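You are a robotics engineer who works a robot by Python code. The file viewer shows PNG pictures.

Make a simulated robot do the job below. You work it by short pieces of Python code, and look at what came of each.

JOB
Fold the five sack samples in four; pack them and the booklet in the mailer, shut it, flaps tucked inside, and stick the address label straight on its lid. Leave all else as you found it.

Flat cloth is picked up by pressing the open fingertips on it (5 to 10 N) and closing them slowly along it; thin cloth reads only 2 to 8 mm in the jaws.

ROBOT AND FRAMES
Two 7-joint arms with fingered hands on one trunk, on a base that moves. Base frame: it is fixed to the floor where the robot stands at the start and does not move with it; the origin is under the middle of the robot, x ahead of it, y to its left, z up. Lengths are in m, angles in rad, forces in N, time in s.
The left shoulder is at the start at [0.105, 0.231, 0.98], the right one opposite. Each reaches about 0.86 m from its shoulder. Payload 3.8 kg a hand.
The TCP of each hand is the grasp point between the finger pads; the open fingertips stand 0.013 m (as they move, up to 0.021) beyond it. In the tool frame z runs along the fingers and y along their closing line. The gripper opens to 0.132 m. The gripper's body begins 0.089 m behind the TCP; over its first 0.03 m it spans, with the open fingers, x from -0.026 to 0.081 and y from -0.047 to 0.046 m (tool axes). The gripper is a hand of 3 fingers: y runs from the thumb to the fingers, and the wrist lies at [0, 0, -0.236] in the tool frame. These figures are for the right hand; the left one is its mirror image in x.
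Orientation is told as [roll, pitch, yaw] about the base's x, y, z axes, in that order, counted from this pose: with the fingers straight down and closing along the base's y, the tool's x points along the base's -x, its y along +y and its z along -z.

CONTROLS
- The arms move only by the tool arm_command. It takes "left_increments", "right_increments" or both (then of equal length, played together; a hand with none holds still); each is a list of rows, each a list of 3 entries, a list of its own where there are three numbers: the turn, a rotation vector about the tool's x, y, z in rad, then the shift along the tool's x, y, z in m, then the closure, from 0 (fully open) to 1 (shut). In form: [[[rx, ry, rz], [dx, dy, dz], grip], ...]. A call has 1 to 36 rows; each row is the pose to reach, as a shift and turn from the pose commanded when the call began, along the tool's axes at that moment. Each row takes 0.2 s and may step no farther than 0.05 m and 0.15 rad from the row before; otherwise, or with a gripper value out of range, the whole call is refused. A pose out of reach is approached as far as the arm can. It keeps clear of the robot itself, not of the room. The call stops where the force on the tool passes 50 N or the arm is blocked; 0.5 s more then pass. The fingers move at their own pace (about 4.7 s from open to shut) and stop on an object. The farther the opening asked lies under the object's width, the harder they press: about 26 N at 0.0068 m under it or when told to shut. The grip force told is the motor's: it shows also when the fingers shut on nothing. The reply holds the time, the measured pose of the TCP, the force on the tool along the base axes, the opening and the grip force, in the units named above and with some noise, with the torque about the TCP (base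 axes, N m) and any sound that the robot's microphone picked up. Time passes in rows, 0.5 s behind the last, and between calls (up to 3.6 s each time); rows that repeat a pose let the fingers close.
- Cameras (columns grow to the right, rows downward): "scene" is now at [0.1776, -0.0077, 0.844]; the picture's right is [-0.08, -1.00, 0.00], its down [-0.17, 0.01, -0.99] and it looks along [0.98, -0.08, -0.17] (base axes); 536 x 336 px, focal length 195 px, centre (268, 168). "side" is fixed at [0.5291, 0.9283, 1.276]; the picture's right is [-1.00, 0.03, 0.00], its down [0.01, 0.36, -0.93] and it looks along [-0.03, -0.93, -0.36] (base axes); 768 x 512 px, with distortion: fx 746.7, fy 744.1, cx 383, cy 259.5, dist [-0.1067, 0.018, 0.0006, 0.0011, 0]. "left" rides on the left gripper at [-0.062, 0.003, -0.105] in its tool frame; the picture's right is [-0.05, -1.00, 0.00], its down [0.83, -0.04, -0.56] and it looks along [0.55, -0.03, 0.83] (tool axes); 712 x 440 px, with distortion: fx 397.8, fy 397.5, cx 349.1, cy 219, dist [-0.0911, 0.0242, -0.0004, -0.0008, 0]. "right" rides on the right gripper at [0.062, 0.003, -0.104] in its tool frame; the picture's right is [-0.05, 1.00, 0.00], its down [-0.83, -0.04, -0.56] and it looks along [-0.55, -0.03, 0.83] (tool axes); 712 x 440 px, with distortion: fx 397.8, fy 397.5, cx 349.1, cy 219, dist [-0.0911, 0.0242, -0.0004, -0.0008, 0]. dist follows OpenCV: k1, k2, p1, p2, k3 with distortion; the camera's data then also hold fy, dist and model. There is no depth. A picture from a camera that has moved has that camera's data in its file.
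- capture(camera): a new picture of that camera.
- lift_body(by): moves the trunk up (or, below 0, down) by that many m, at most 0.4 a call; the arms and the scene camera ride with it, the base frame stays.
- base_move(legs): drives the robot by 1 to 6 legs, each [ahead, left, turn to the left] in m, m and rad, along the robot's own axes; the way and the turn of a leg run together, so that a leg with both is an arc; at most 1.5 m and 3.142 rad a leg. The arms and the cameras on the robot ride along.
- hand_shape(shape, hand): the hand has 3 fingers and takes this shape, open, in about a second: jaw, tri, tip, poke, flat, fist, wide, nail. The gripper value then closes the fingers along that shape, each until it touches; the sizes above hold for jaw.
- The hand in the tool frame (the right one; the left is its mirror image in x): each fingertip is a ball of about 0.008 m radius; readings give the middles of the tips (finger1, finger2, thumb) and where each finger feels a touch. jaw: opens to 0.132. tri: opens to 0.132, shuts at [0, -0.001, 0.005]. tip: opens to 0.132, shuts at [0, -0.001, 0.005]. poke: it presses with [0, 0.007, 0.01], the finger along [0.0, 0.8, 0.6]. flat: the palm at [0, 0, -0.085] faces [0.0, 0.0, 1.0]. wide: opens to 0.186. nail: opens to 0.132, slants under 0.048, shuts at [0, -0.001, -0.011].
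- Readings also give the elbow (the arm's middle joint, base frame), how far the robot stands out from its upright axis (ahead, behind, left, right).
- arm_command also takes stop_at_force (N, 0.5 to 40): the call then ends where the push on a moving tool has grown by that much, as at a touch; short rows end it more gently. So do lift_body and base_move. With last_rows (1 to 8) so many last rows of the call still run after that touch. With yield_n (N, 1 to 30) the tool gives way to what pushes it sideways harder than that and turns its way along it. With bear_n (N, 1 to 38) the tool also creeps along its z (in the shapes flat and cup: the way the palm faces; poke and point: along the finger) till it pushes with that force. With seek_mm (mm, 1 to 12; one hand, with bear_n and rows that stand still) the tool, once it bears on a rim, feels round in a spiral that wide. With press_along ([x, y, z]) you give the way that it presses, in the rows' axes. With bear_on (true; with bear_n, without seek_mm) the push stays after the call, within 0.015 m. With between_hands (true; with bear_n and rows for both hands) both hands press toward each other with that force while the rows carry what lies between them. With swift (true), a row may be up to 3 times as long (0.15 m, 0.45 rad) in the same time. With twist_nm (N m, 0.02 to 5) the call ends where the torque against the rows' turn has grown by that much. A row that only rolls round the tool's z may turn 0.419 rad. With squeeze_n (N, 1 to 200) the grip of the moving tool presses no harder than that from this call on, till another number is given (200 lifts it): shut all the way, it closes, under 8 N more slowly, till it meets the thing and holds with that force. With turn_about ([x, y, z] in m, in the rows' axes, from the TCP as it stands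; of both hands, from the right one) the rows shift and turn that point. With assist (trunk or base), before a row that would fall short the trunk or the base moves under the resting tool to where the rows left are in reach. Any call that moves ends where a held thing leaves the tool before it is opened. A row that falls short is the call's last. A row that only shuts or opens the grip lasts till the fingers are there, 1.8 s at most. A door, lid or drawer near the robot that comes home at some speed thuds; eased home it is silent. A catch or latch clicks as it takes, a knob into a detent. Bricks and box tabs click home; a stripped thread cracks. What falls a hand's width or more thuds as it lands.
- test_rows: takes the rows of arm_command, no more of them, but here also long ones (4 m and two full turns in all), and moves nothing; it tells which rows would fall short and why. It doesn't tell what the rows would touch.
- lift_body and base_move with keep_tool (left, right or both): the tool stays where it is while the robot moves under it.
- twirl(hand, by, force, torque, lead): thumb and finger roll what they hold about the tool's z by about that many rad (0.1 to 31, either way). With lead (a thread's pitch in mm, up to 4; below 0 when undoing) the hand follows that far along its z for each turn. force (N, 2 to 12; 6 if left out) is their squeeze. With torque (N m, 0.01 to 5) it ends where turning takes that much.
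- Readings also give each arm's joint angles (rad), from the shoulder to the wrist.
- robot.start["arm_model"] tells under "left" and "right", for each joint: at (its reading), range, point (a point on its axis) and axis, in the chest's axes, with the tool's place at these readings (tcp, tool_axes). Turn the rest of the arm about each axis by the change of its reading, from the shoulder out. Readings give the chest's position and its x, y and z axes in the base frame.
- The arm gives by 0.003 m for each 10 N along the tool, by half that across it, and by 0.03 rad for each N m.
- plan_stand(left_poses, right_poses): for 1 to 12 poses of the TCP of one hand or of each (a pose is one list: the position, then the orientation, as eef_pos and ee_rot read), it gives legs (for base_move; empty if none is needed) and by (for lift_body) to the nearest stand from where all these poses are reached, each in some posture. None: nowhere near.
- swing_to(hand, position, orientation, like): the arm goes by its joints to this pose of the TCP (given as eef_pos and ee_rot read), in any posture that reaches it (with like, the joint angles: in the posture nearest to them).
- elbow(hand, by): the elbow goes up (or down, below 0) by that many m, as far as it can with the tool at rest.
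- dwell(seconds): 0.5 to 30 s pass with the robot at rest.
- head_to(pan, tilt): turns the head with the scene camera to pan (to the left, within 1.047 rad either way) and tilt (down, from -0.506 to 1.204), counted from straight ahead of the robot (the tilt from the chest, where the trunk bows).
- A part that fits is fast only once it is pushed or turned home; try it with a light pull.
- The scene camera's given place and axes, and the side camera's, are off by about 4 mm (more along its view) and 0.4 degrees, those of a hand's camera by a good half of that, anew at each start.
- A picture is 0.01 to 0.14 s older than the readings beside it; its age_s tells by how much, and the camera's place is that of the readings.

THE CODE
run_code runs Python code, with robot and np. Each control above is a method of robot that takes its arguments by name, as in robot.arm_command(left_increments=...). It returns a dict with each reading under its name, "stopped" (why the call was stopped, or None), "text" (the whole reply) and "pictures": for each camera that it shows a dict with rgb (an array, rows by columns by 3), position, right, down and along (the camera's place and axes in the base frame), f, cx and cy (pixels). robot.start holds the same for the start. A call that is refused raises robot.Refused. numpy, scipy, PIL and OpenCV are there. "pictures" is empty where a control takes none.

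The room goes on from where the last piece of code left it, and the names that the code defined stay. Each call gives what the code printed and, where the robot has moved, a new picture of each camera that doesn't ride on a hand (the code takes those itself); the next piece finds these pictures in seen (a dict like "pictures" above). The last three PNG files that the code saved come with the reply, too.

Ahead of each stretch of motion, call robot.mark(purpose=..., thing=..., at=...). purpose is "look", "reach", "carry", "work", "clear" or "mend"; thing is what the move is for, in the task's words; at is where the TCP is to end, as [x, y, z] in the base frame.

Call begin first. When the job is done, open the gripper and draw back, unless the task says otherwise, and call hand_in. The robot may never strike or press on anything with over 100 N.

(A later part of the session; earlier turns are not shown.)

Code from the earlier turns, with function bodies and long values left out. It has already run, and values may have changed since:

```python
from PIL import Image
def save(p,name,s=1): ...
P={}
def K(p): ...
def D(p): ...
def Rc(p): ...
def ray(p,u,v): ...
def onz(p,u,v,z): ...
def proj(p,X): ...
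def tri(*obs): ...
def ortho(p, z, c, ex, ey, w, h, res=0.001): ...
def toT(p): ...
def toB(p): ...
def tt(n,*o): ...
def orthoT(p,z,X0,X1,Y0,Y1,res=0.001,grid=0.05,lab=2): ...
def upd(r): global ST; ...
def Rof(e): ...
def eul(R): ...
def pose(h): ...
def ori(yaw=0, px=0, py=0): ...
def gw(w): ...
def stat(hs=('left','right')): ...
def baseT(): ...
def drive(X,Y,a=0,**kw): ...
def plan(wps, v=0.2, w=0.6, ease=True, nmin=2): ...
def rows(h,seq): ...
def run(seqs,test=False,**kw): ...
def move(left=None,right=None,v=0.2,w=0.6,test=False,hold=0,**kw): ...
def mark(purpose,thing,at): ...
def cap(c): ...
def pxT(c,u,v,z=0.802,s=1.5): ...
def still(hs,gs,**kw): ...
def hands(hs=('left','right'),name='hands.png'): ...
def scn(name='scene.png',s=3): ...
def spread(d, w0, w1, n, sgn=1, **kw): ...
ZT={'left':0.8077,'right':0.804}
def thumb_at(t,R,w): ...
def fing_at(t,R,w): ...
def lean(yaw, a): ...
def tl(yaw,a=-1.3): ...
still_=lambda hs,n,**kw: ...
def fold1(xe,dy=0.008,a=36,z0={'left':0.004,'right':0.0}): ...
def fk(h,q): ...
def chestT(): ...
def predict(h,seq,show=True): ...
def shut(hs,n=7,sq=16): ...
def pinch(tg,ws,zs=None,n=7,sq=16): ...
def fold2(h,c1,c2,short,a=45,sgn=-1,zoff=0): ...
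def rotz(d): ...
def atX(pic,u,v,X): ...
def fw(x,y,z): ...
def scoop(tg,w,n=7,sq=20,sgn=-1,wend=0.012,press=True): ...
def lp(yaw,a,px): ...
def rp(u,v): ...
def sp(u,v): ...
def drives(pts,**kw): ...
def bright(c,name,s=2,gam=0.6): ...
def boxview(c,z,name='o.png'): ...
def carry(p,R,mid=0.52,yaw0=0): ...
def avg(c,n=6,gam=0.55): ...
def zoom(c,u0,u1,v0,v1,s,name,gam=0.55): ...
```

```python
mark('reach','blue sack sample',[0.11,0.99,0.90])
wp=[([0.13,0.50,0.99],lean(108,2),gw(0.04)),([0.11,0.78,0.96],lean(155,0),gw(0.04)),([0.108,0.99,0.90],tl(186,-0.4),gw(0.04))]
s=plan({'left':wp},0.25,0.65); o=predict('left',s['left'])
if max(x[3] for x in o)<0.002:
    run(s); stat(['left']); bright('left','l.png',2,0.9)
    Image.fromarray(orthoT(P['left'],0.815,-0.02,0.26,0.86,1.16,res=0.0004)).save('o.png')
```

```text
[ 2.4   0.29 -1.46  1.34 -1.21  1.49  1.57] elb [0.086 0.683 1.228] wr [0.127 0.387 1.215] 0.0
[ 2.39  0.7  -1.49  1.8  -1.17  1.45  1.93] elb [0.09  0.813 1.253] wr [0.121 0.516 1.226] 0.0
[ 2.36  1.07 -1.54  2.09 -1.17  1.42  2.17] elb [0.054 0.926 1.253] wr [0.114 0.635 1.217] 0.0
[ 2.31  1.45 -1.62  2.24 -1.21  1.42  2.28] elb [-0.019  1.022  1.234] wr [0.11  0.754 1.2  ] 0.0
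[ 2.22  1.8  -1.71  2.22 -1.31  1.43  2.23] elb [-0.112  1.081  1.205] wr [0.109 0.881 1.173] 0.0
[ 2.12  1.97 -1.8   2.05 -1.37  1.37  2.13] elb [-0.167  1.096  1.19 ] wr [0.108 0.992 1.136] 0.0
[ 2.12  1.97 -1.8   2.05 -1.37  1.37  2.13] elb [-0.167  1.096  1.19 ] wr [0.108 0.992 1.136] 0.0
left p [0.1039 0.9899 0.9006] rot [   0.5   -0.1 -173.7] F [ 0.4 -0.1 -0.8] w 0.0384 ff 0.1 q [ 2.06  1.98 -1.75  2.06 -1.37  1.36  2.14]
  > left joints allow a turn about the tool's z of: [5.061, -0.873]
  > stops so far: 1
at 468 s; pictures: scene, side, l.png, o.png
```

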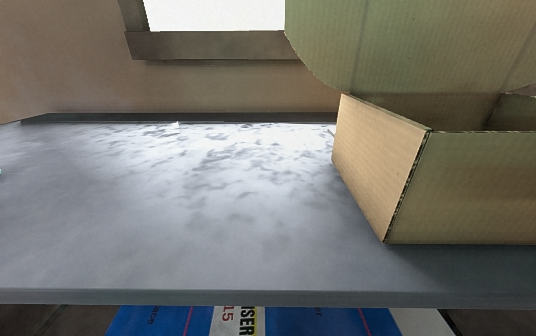

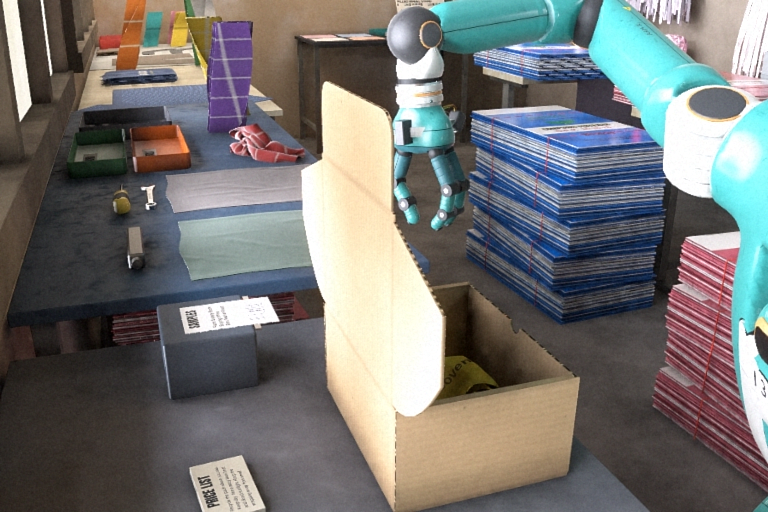

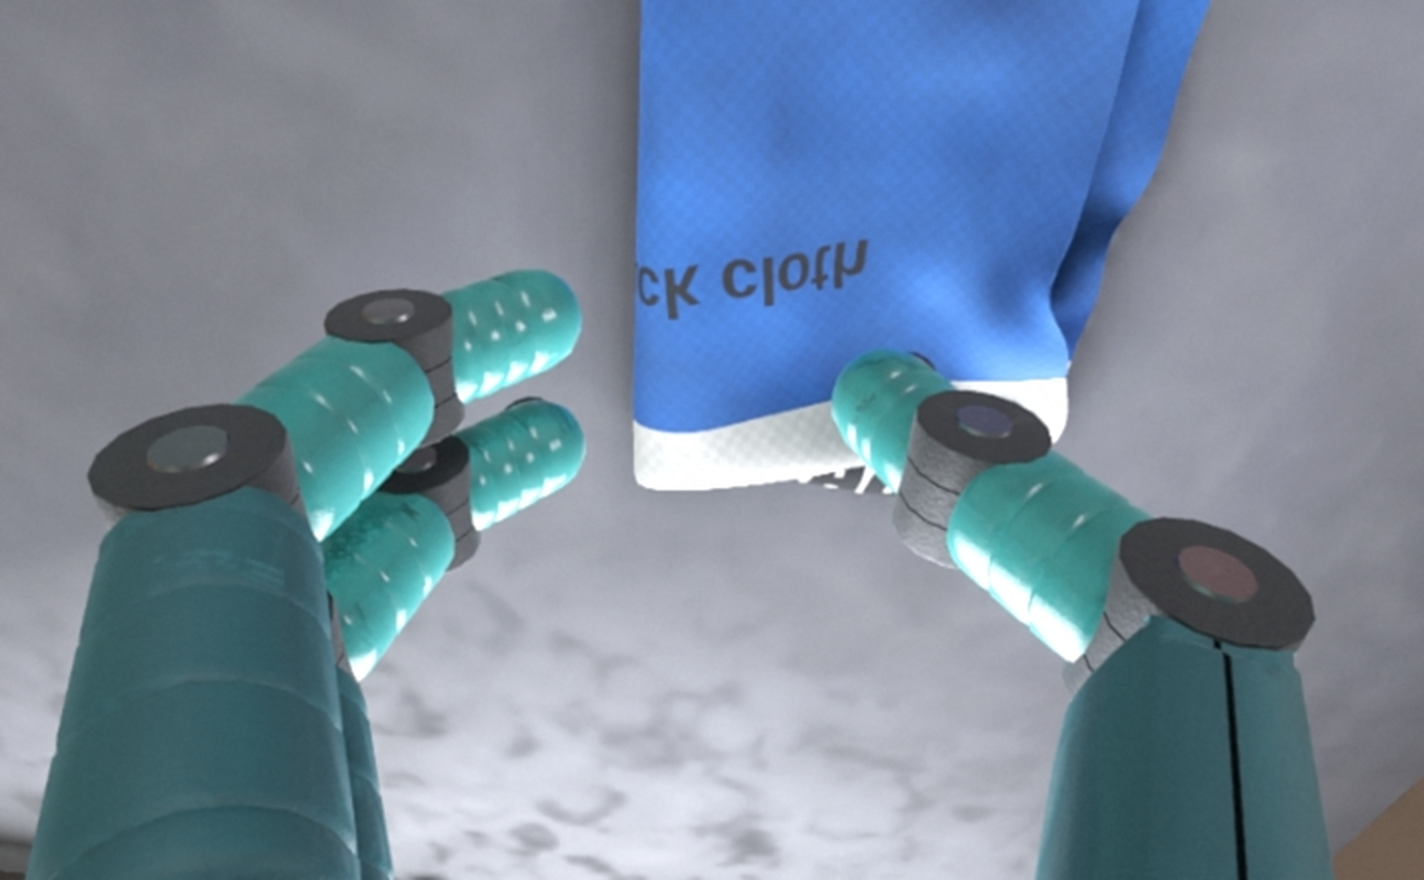

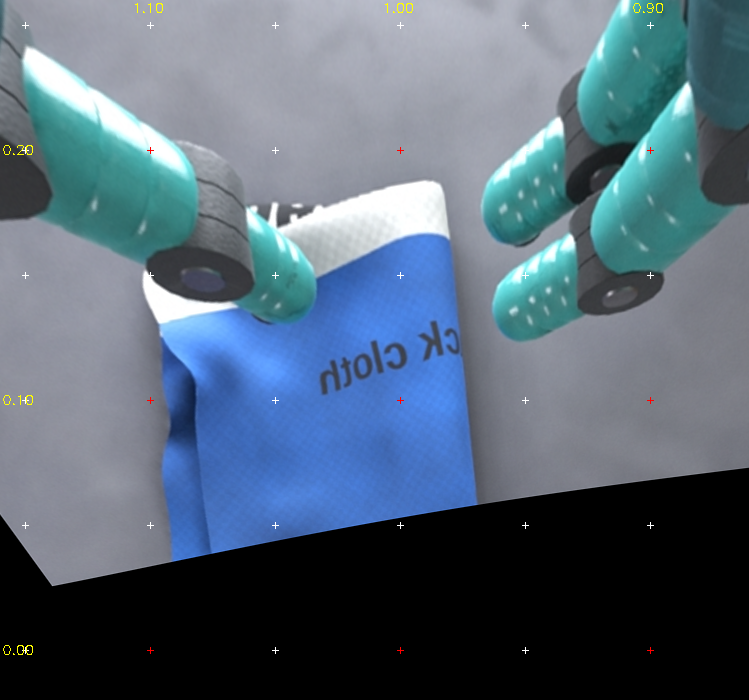

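```python
R=tl(186.3,-0.4); t=fing_at([0.101,0.9628,0.816],R,0.04); print(t)
mark('reach','blue sack sample',[t[0],t[1],0.821])
move(left=[([t[0],t[1],0.85],R,gw(0.04)),([t[0],t[1],ZT['left']+0.018],R,gw(0.04))],v=[0.12,0.05])
run({'left':[(*pose('left'),gw(0.04))]*4},bear_n=7); stat(['left']); bright('left','l.png',2,0.9)
r=scoop({'left':(t[:2],R)},0.04,press=False)
if r['stopped']: shut(['left'],sq=20)
bright('left','l2.png',2,0.9)
```

```text
[0.0979 0.9907 0.8208]
left p [0.0986 0.9909 0.8196] rot [  -0.2    0.  -173.7] F [-0.9 -0.1  6.7] w 0.0399 ff 0.1 q [ 1.89  1.91 -1.84  2.08 -1.5   1.12  2.19]
  > left joints allow a turn about the tool's z of: [5.061, -0.698]
  > stops so far: 1
left p [0.0974 1.0033 0.8171] rot [   0.3    0.1 -173.7] F [ 0.6 -2.5  7.8] w 0.0126 ff 19.6 q [ 1.87  1.93 -1.84  2.05 -1.48  1.1   2.13]
  > left joints allow a turn about the tool's z of: [5.061, -0.873]
  > stops so far: 1
[[-0.0116, 0.0088, 0.0026], [0.0122, 0.0104, 0.0044], [-0.0003, -0.0062, 0.0]]
at 473 s; pictures: scene, side, l.png, l2.png
```

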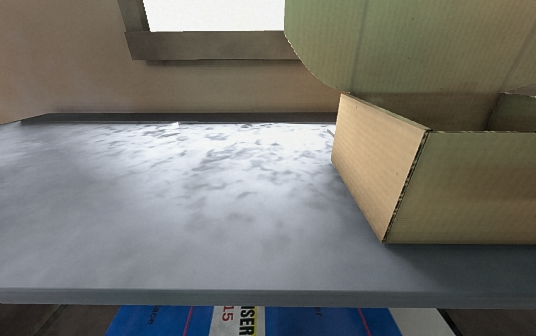

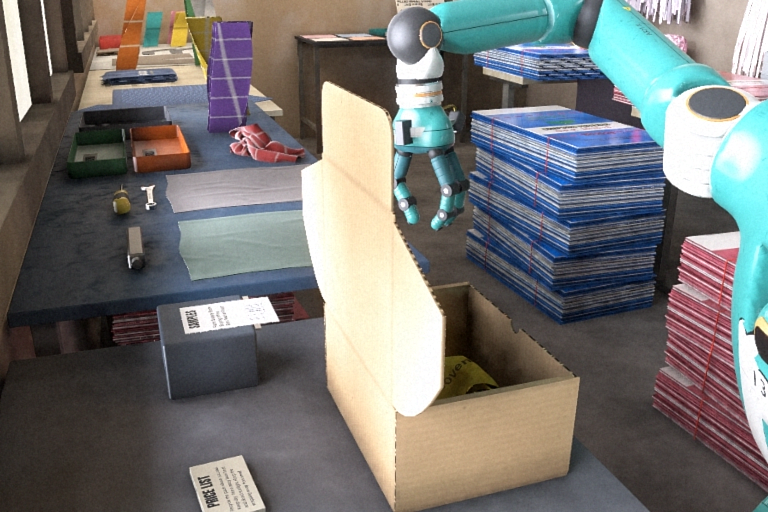

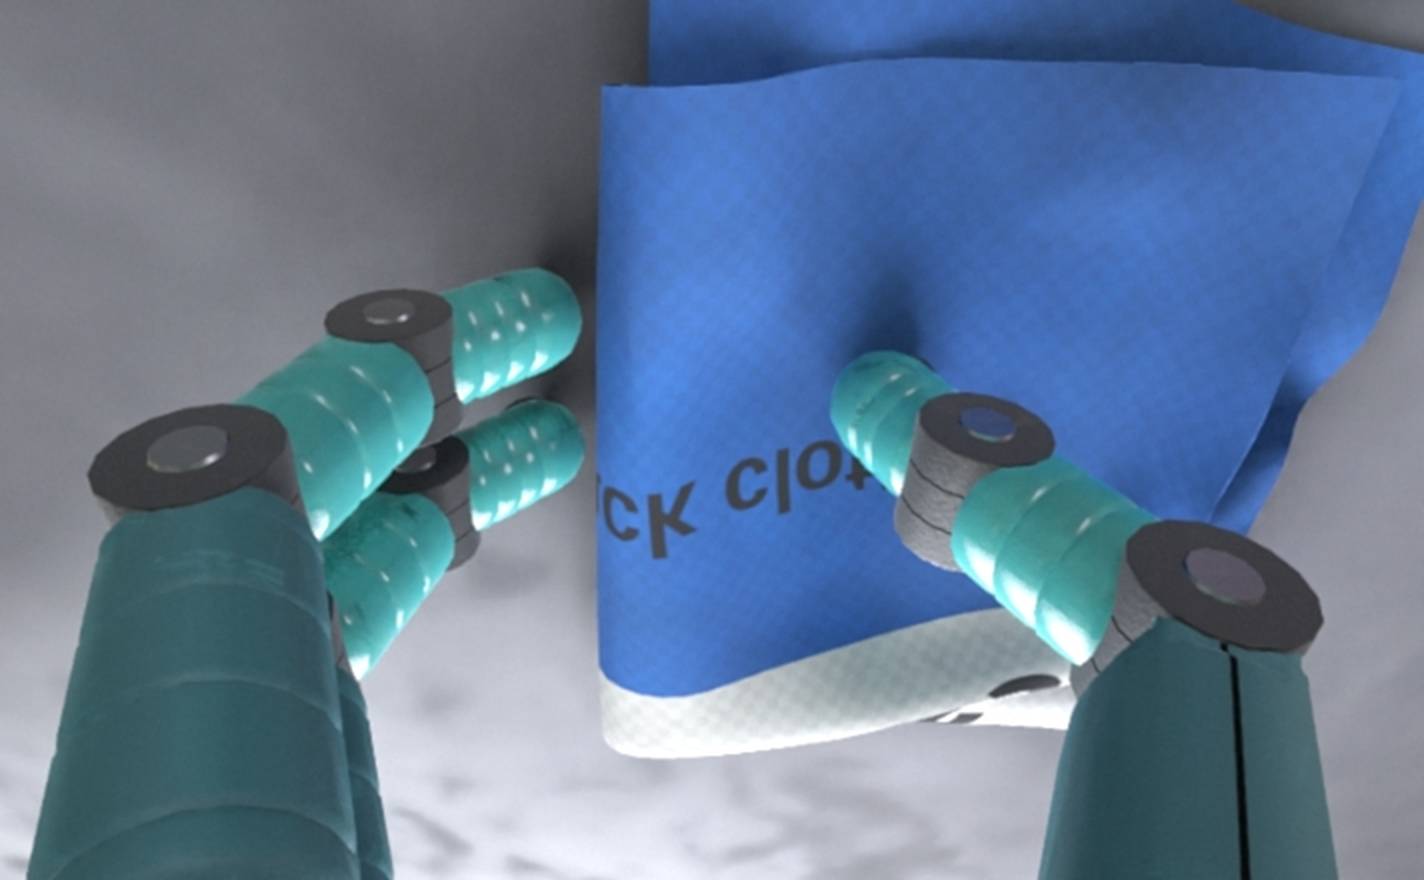

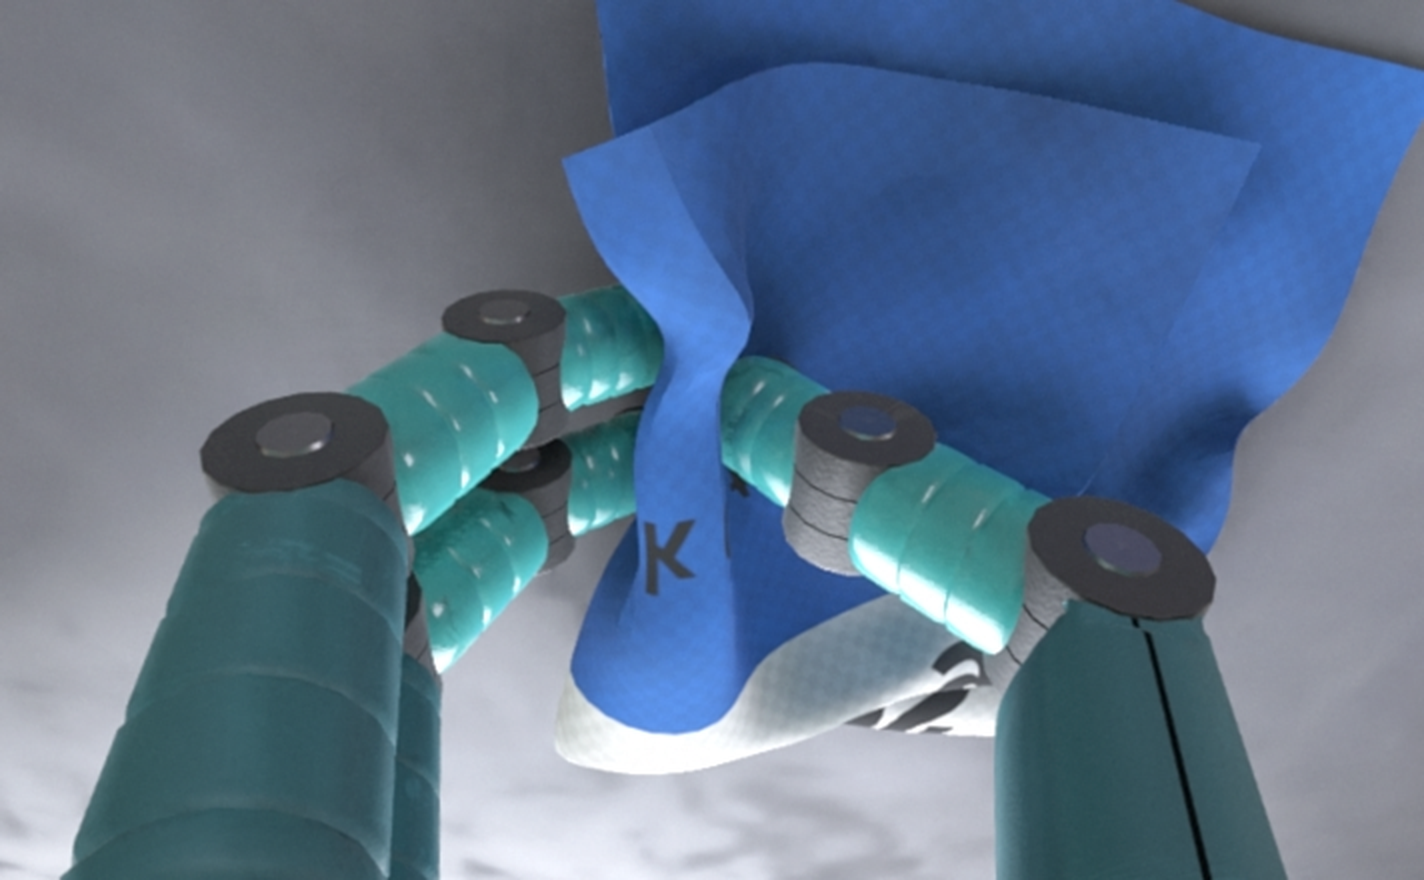

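```python
mark('carry','blue sack sample',[0.14,0.35,1.055])
p,R=pose('left')
wp=[(p+[0,0.003,0.025],R,1),(p+[0,0.01,0.11],R,1),([0.095,0.80,1.02],lean(150,6),1),([0.105,0.53,1.068],lean(108,10),1),([0.14,0.35,1.055],lean(90,12),1)]
s=plan({'left':wp},[0.08,0.15,0.2,0.2,0.15],0.6); o=predict('left',s['left'],False); print(max(x[3] for x in o),len(o)); run(s); stat(['left'])
bright('left','l.png',2,0.7); save(cap('side'),'side.png',2); scn()
```

```text
7.888748756009349e-05 25
left p [0.1401 0.3508 1.049 ] rot [-11.9  -0.3  90. ] F [ 0.7  0.4 -0.7] w 0.0093 ff 19.4 q [ 2.51  0.18 -1.35  1.19 -1.31  1.62  1.54]
  > left joints allow a turn about the tool's z of: [4.538, -1.745]
  > stops so far: 1
at 479 s; pictures: scene, side, l.png, side.png, scene.png
```

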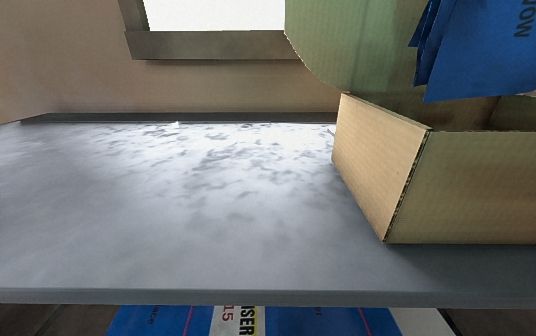

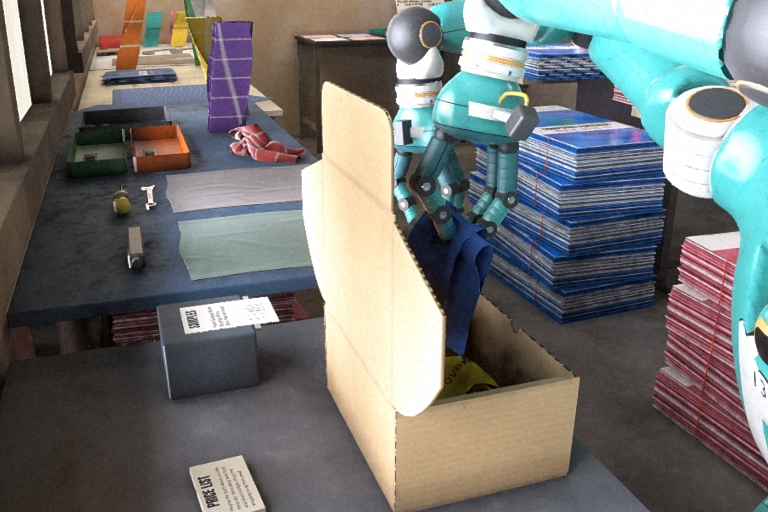

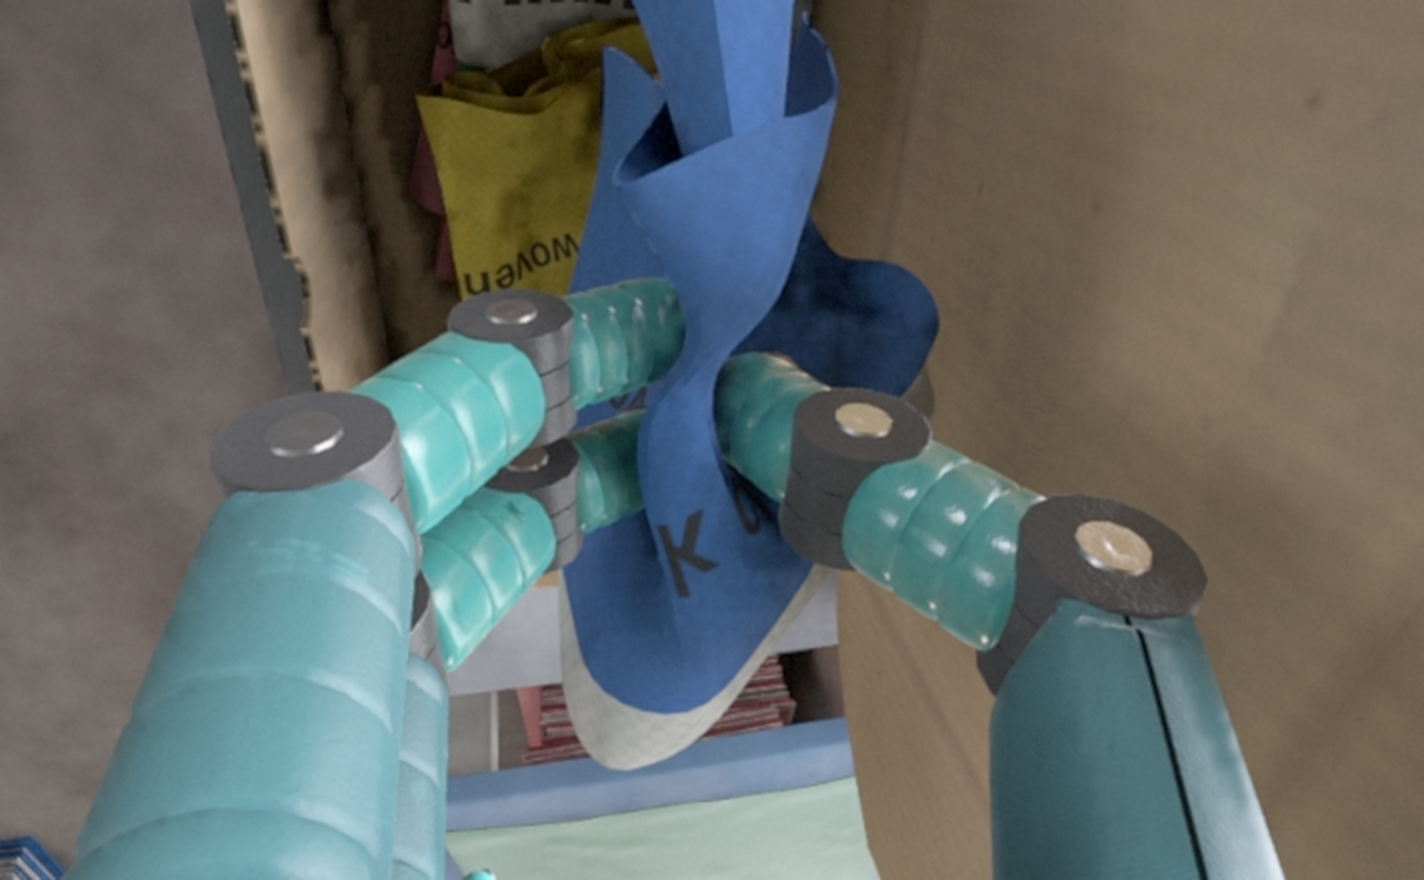

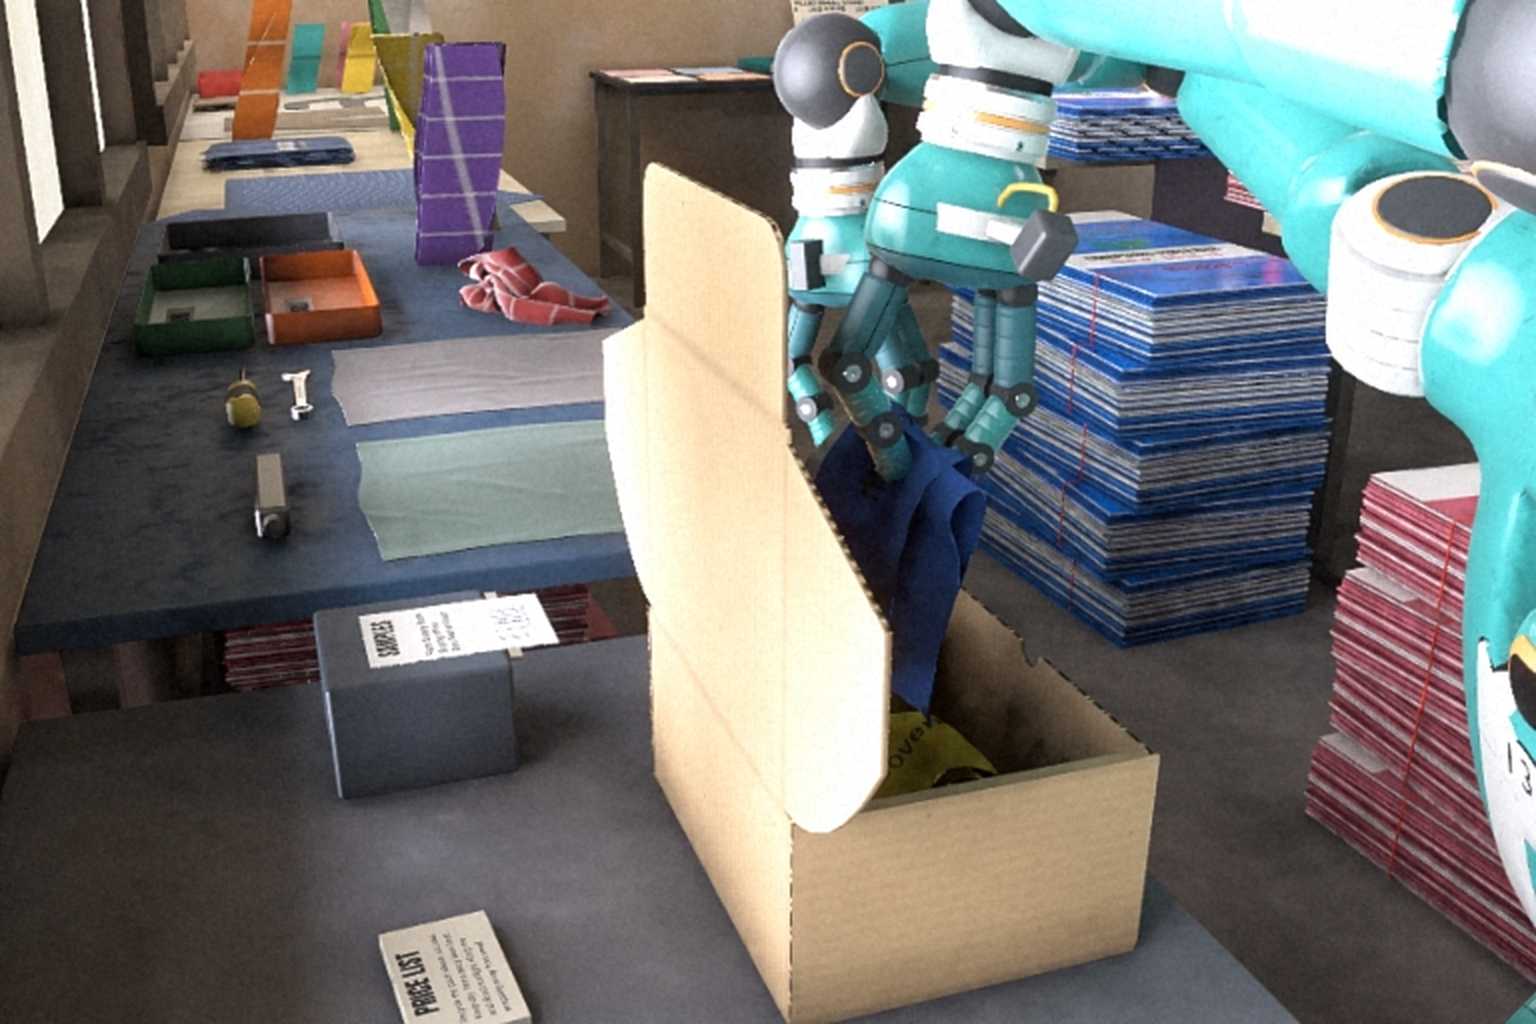

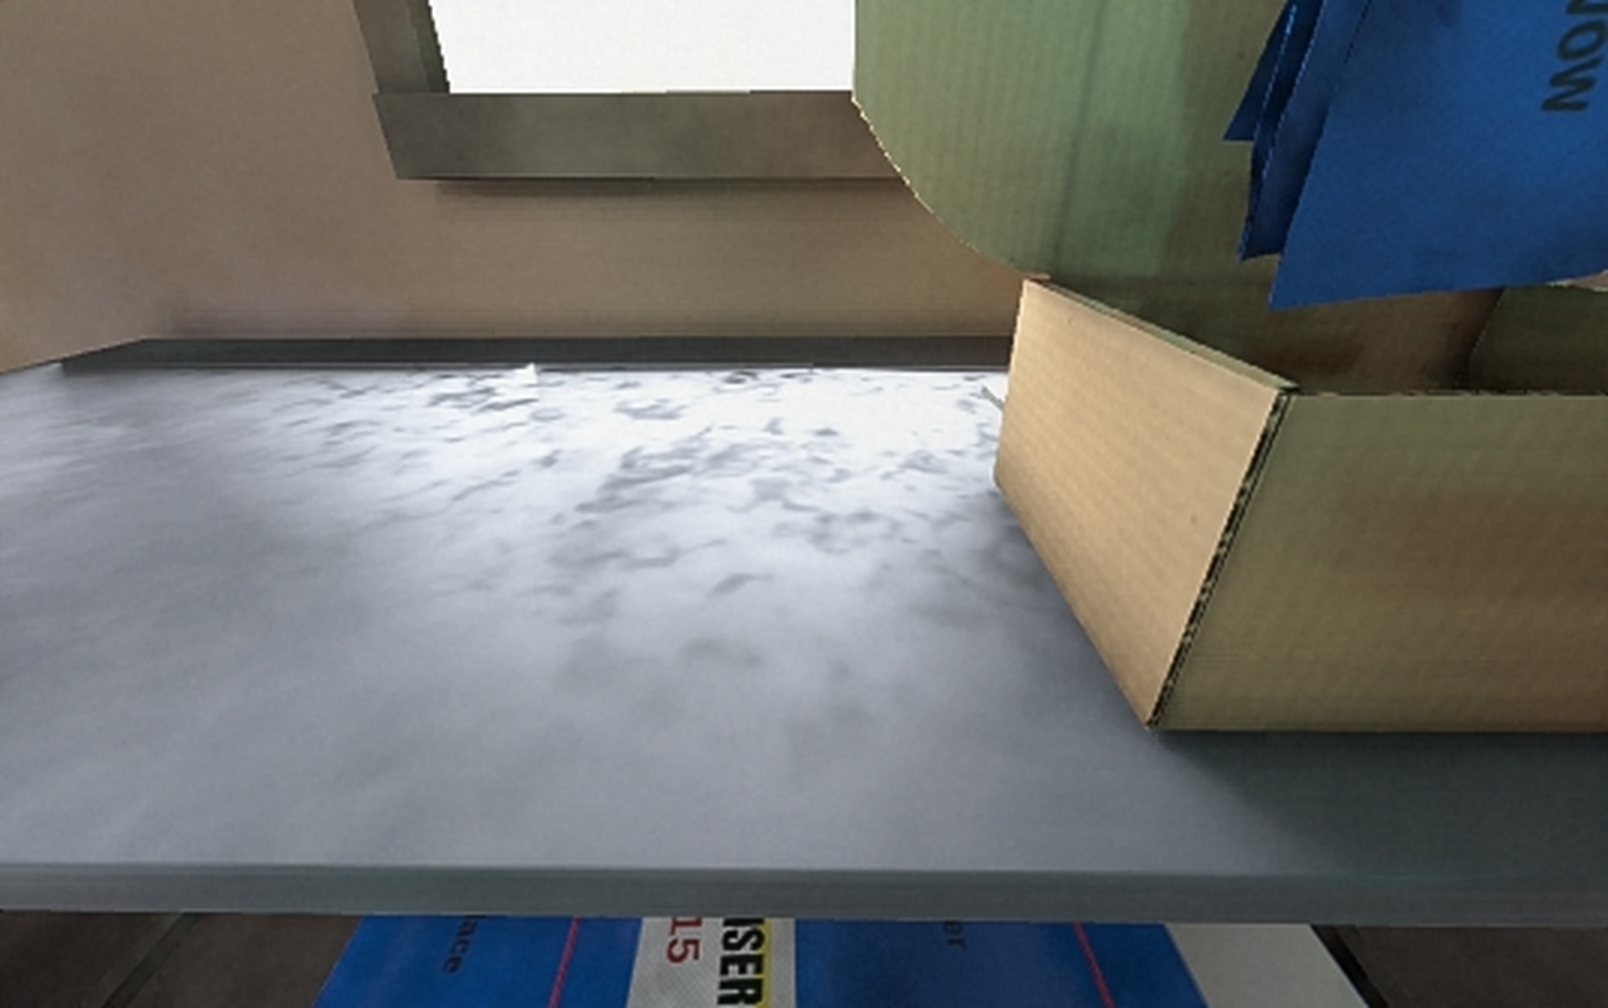

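```python
tt('low',(P['side'],930/2,722/2),(P['scene'],1272/3,308/3))
tt('low',(P['left'],607/2,46/2),(P['scene'],1272/3,308/3))
tt('c',(P['left'],805/2,15/2),(P['scene'],1228/3,138/3))
print(atX(P['scene'],1600/3,272/3,0.12), atX(P['scene'],1242/3,258/3,0.16))
tt('yel spine',(P['left'],418/2,97/2),(P['side'],995/2,772/2))
zoom('right',400,620,180,400,5,'r.png',0.5)
```

```text
low [0.1413 0.3809 0.9176] [0.0004, 0.0004]
low [0.1404 0.3832 0.9175] [0.0011, 0.0011]
c [0.1761 0.3969 0.9731] [0.0016, 0.0016]
[0.12   0.2958 0.9325] [0.16   0.3857 0.9326]
yel spine [0.0881 0.3603 0.8672] [0.0036, 0.0036]
at 479 s; pictures: r.png
```

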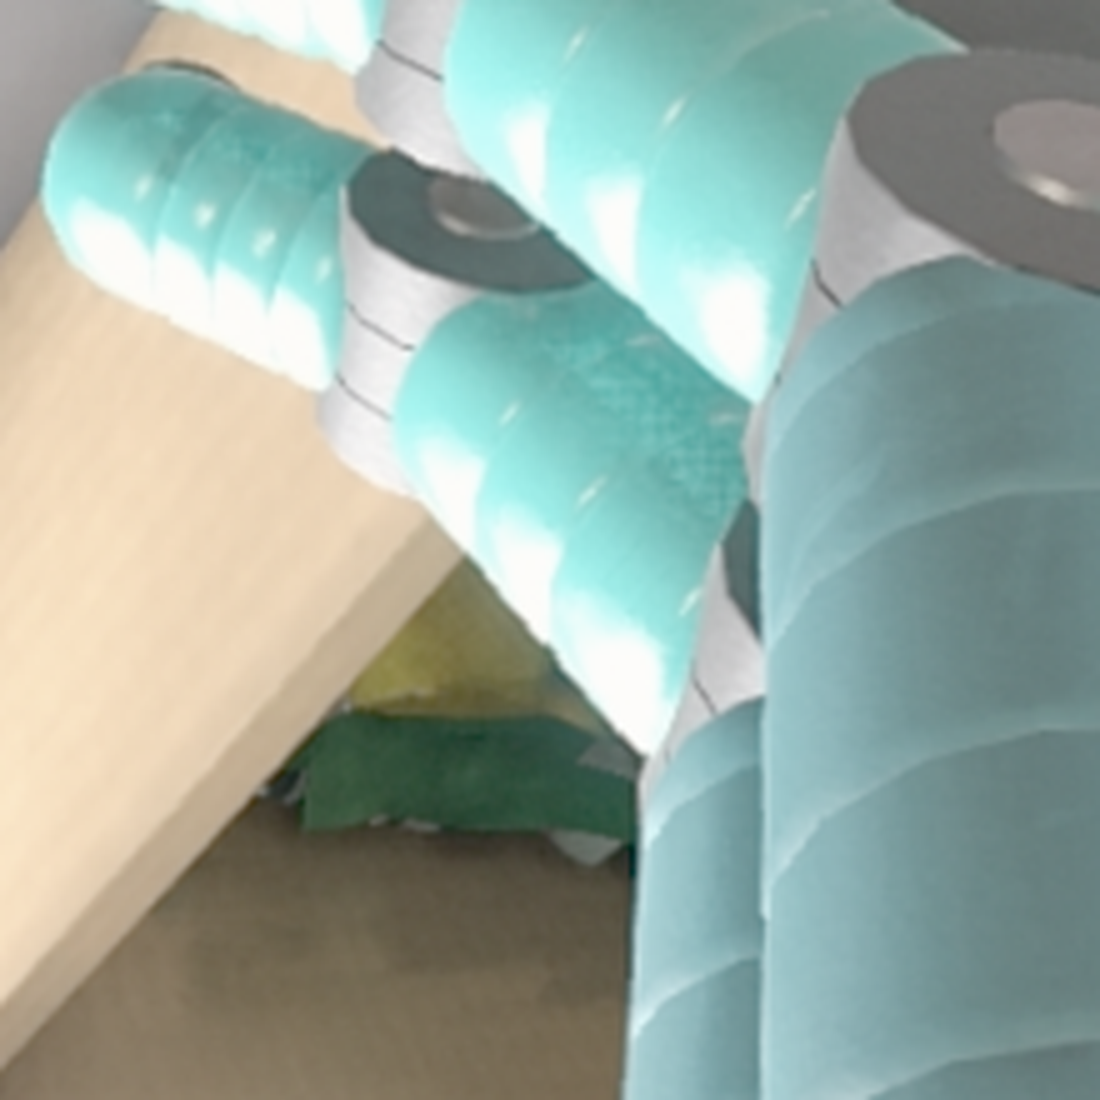

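```python
mark('carry','blue sack sample',[0.125,0.338,0.912])
move(left=[([0.175,0.358,1.02],lean(90,24),1),([0.2,0.362,0.985],lean(90,32),1),([0.199,0.362,0.966],lean(90,32),1)],v=0.08,w=0.4)
stat(['left']); bright('left','l0.png',2,0.6)
move(left=[([0.18,0.357,0.954],lean(90,31),1),([0.15,0.347,0.937],lean(90,28),1),([0.127,0.339,0.913],lean(90,20),1)],v=0.07,w=0.4)
stat(['left']); bright('left','l.png',2,0.6); boxview('left',0.85)
```

```text
left p [0.1989 0.3617 0.9667] rot [-32.1   0.2  90.2] F [ 1.5  1.3 -1. ] w 0.009 ff 20.0 q [ 2.45  0.2  -1.57  1.44 -1.69  1.4   1.79]
  > left joints allow a turn about the tool's z of: [4.712, -1.222]
  > stops so far: 1
left p [0.1267 0.34   0.9133] rot [-20.2  -0.1  89.9] F [ 1.1  0.8 -1. ] w 0.009 ff 19.9 q [ 2.37  0.1  -1.52  1.43 -1.58  1.4   1.83]
  > left joints allow a turn about the tool's z of: [4.712, -1.047]
  > stops so far: 1
at 483 s; pictures: scene, side, l0.png, l.png, o.png
```

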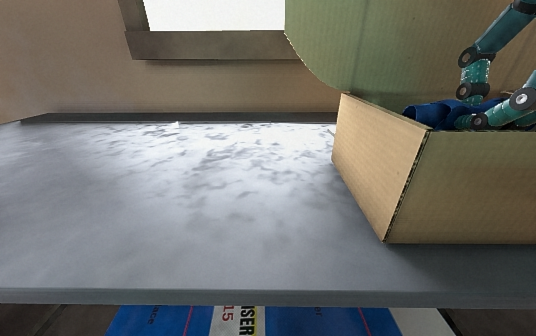

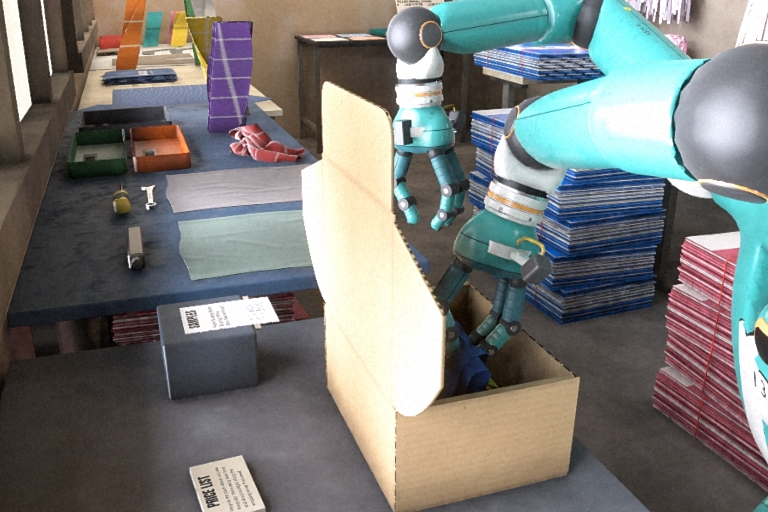

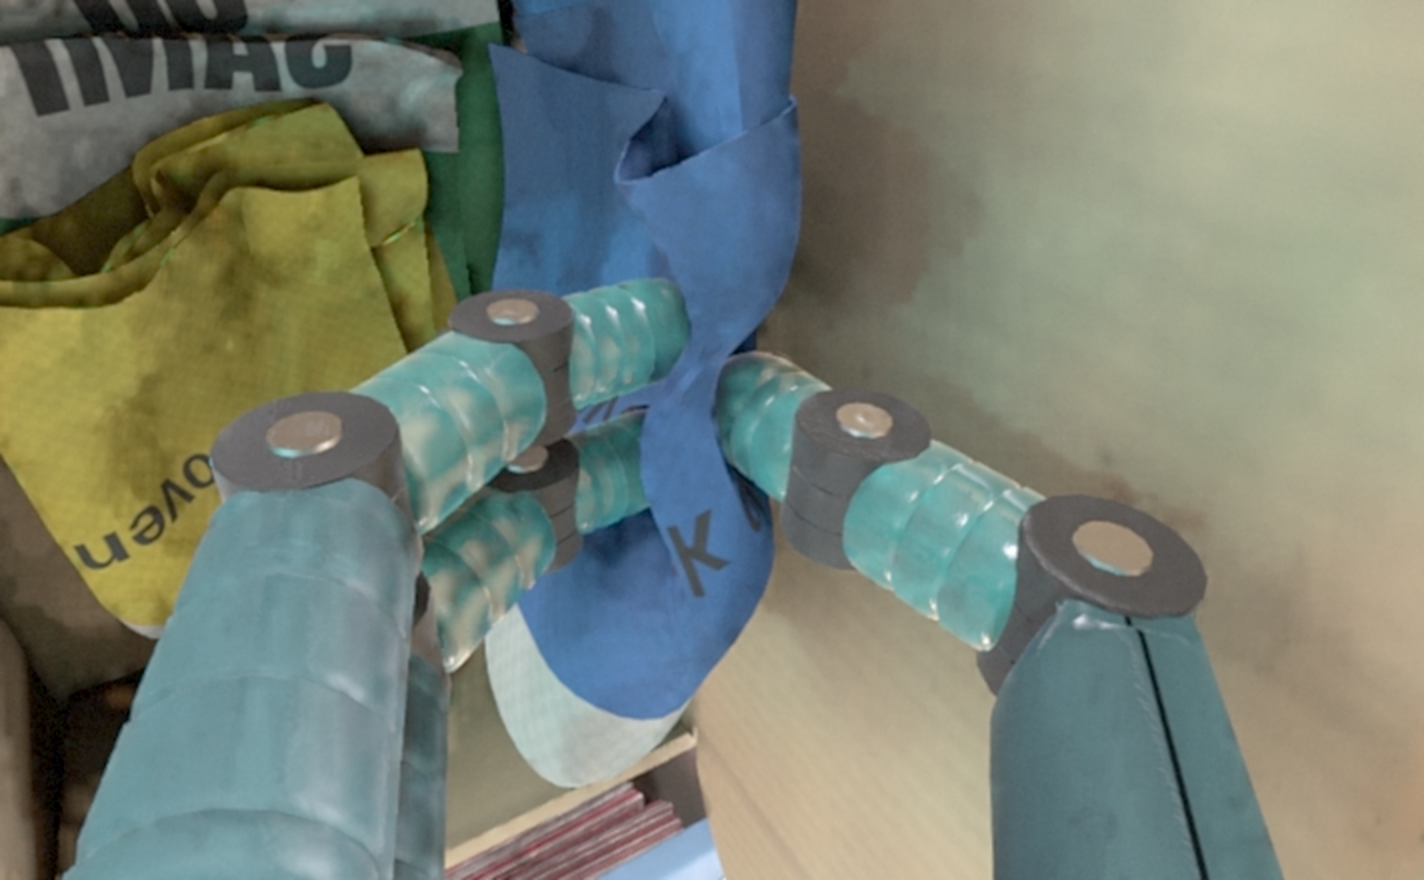

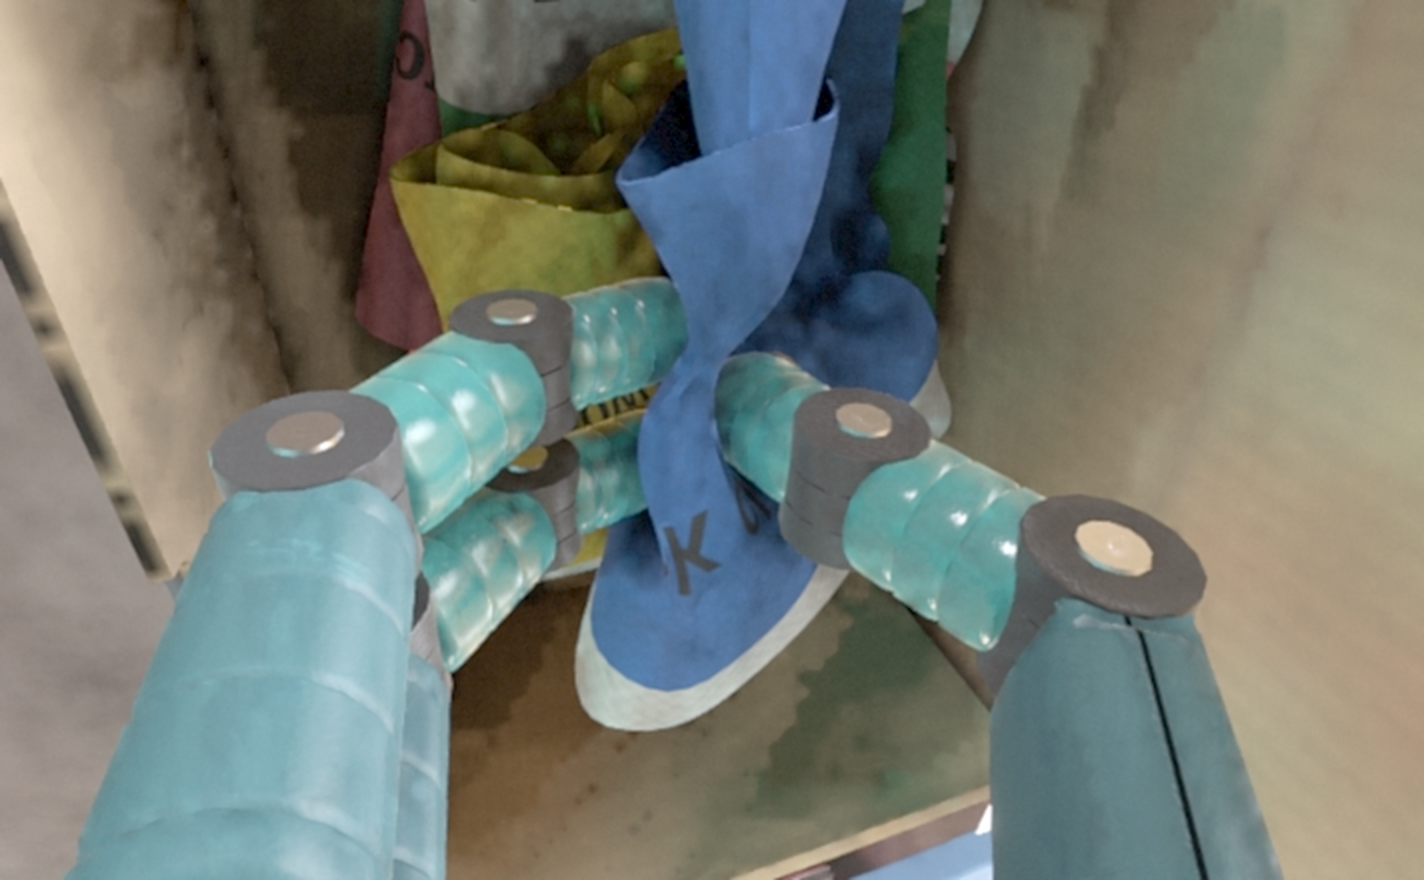

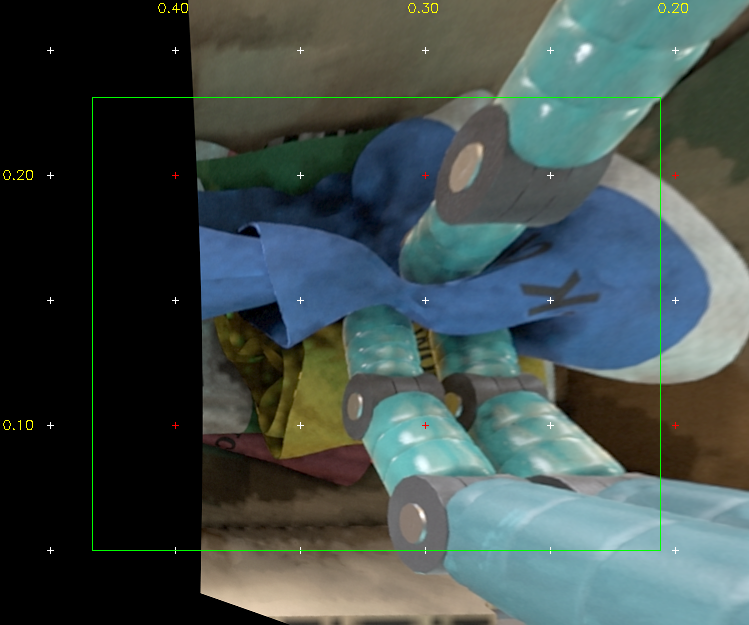

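```python
mark('carry','blue sack sample',[0.118,0.334,0.872])
move(left=[([0.116,0.335,0.893],lean(90,11),1),([0.118,0.334,0.872],lean(90,5),1)],v=0.06,w=0.35)
stat(['left']); bright('left','l.png',2,0.6); boxview('left',0.85)
```

```text
left p [0.1178 0.3334 0.8719] rot [-4.7  0.  89.9] F [ 0.5 -0.  -0.5] w 0.009 ff 20.3 q [ 2.23  0.06 -1.48  1.24 -1.44  1.4   1.62]
  > left joints allow a turn about the tool's z of: [4.538, -1.396]
  > stops so far: 1
at 485 s; pictures: scene, side, l.png, o.png
```

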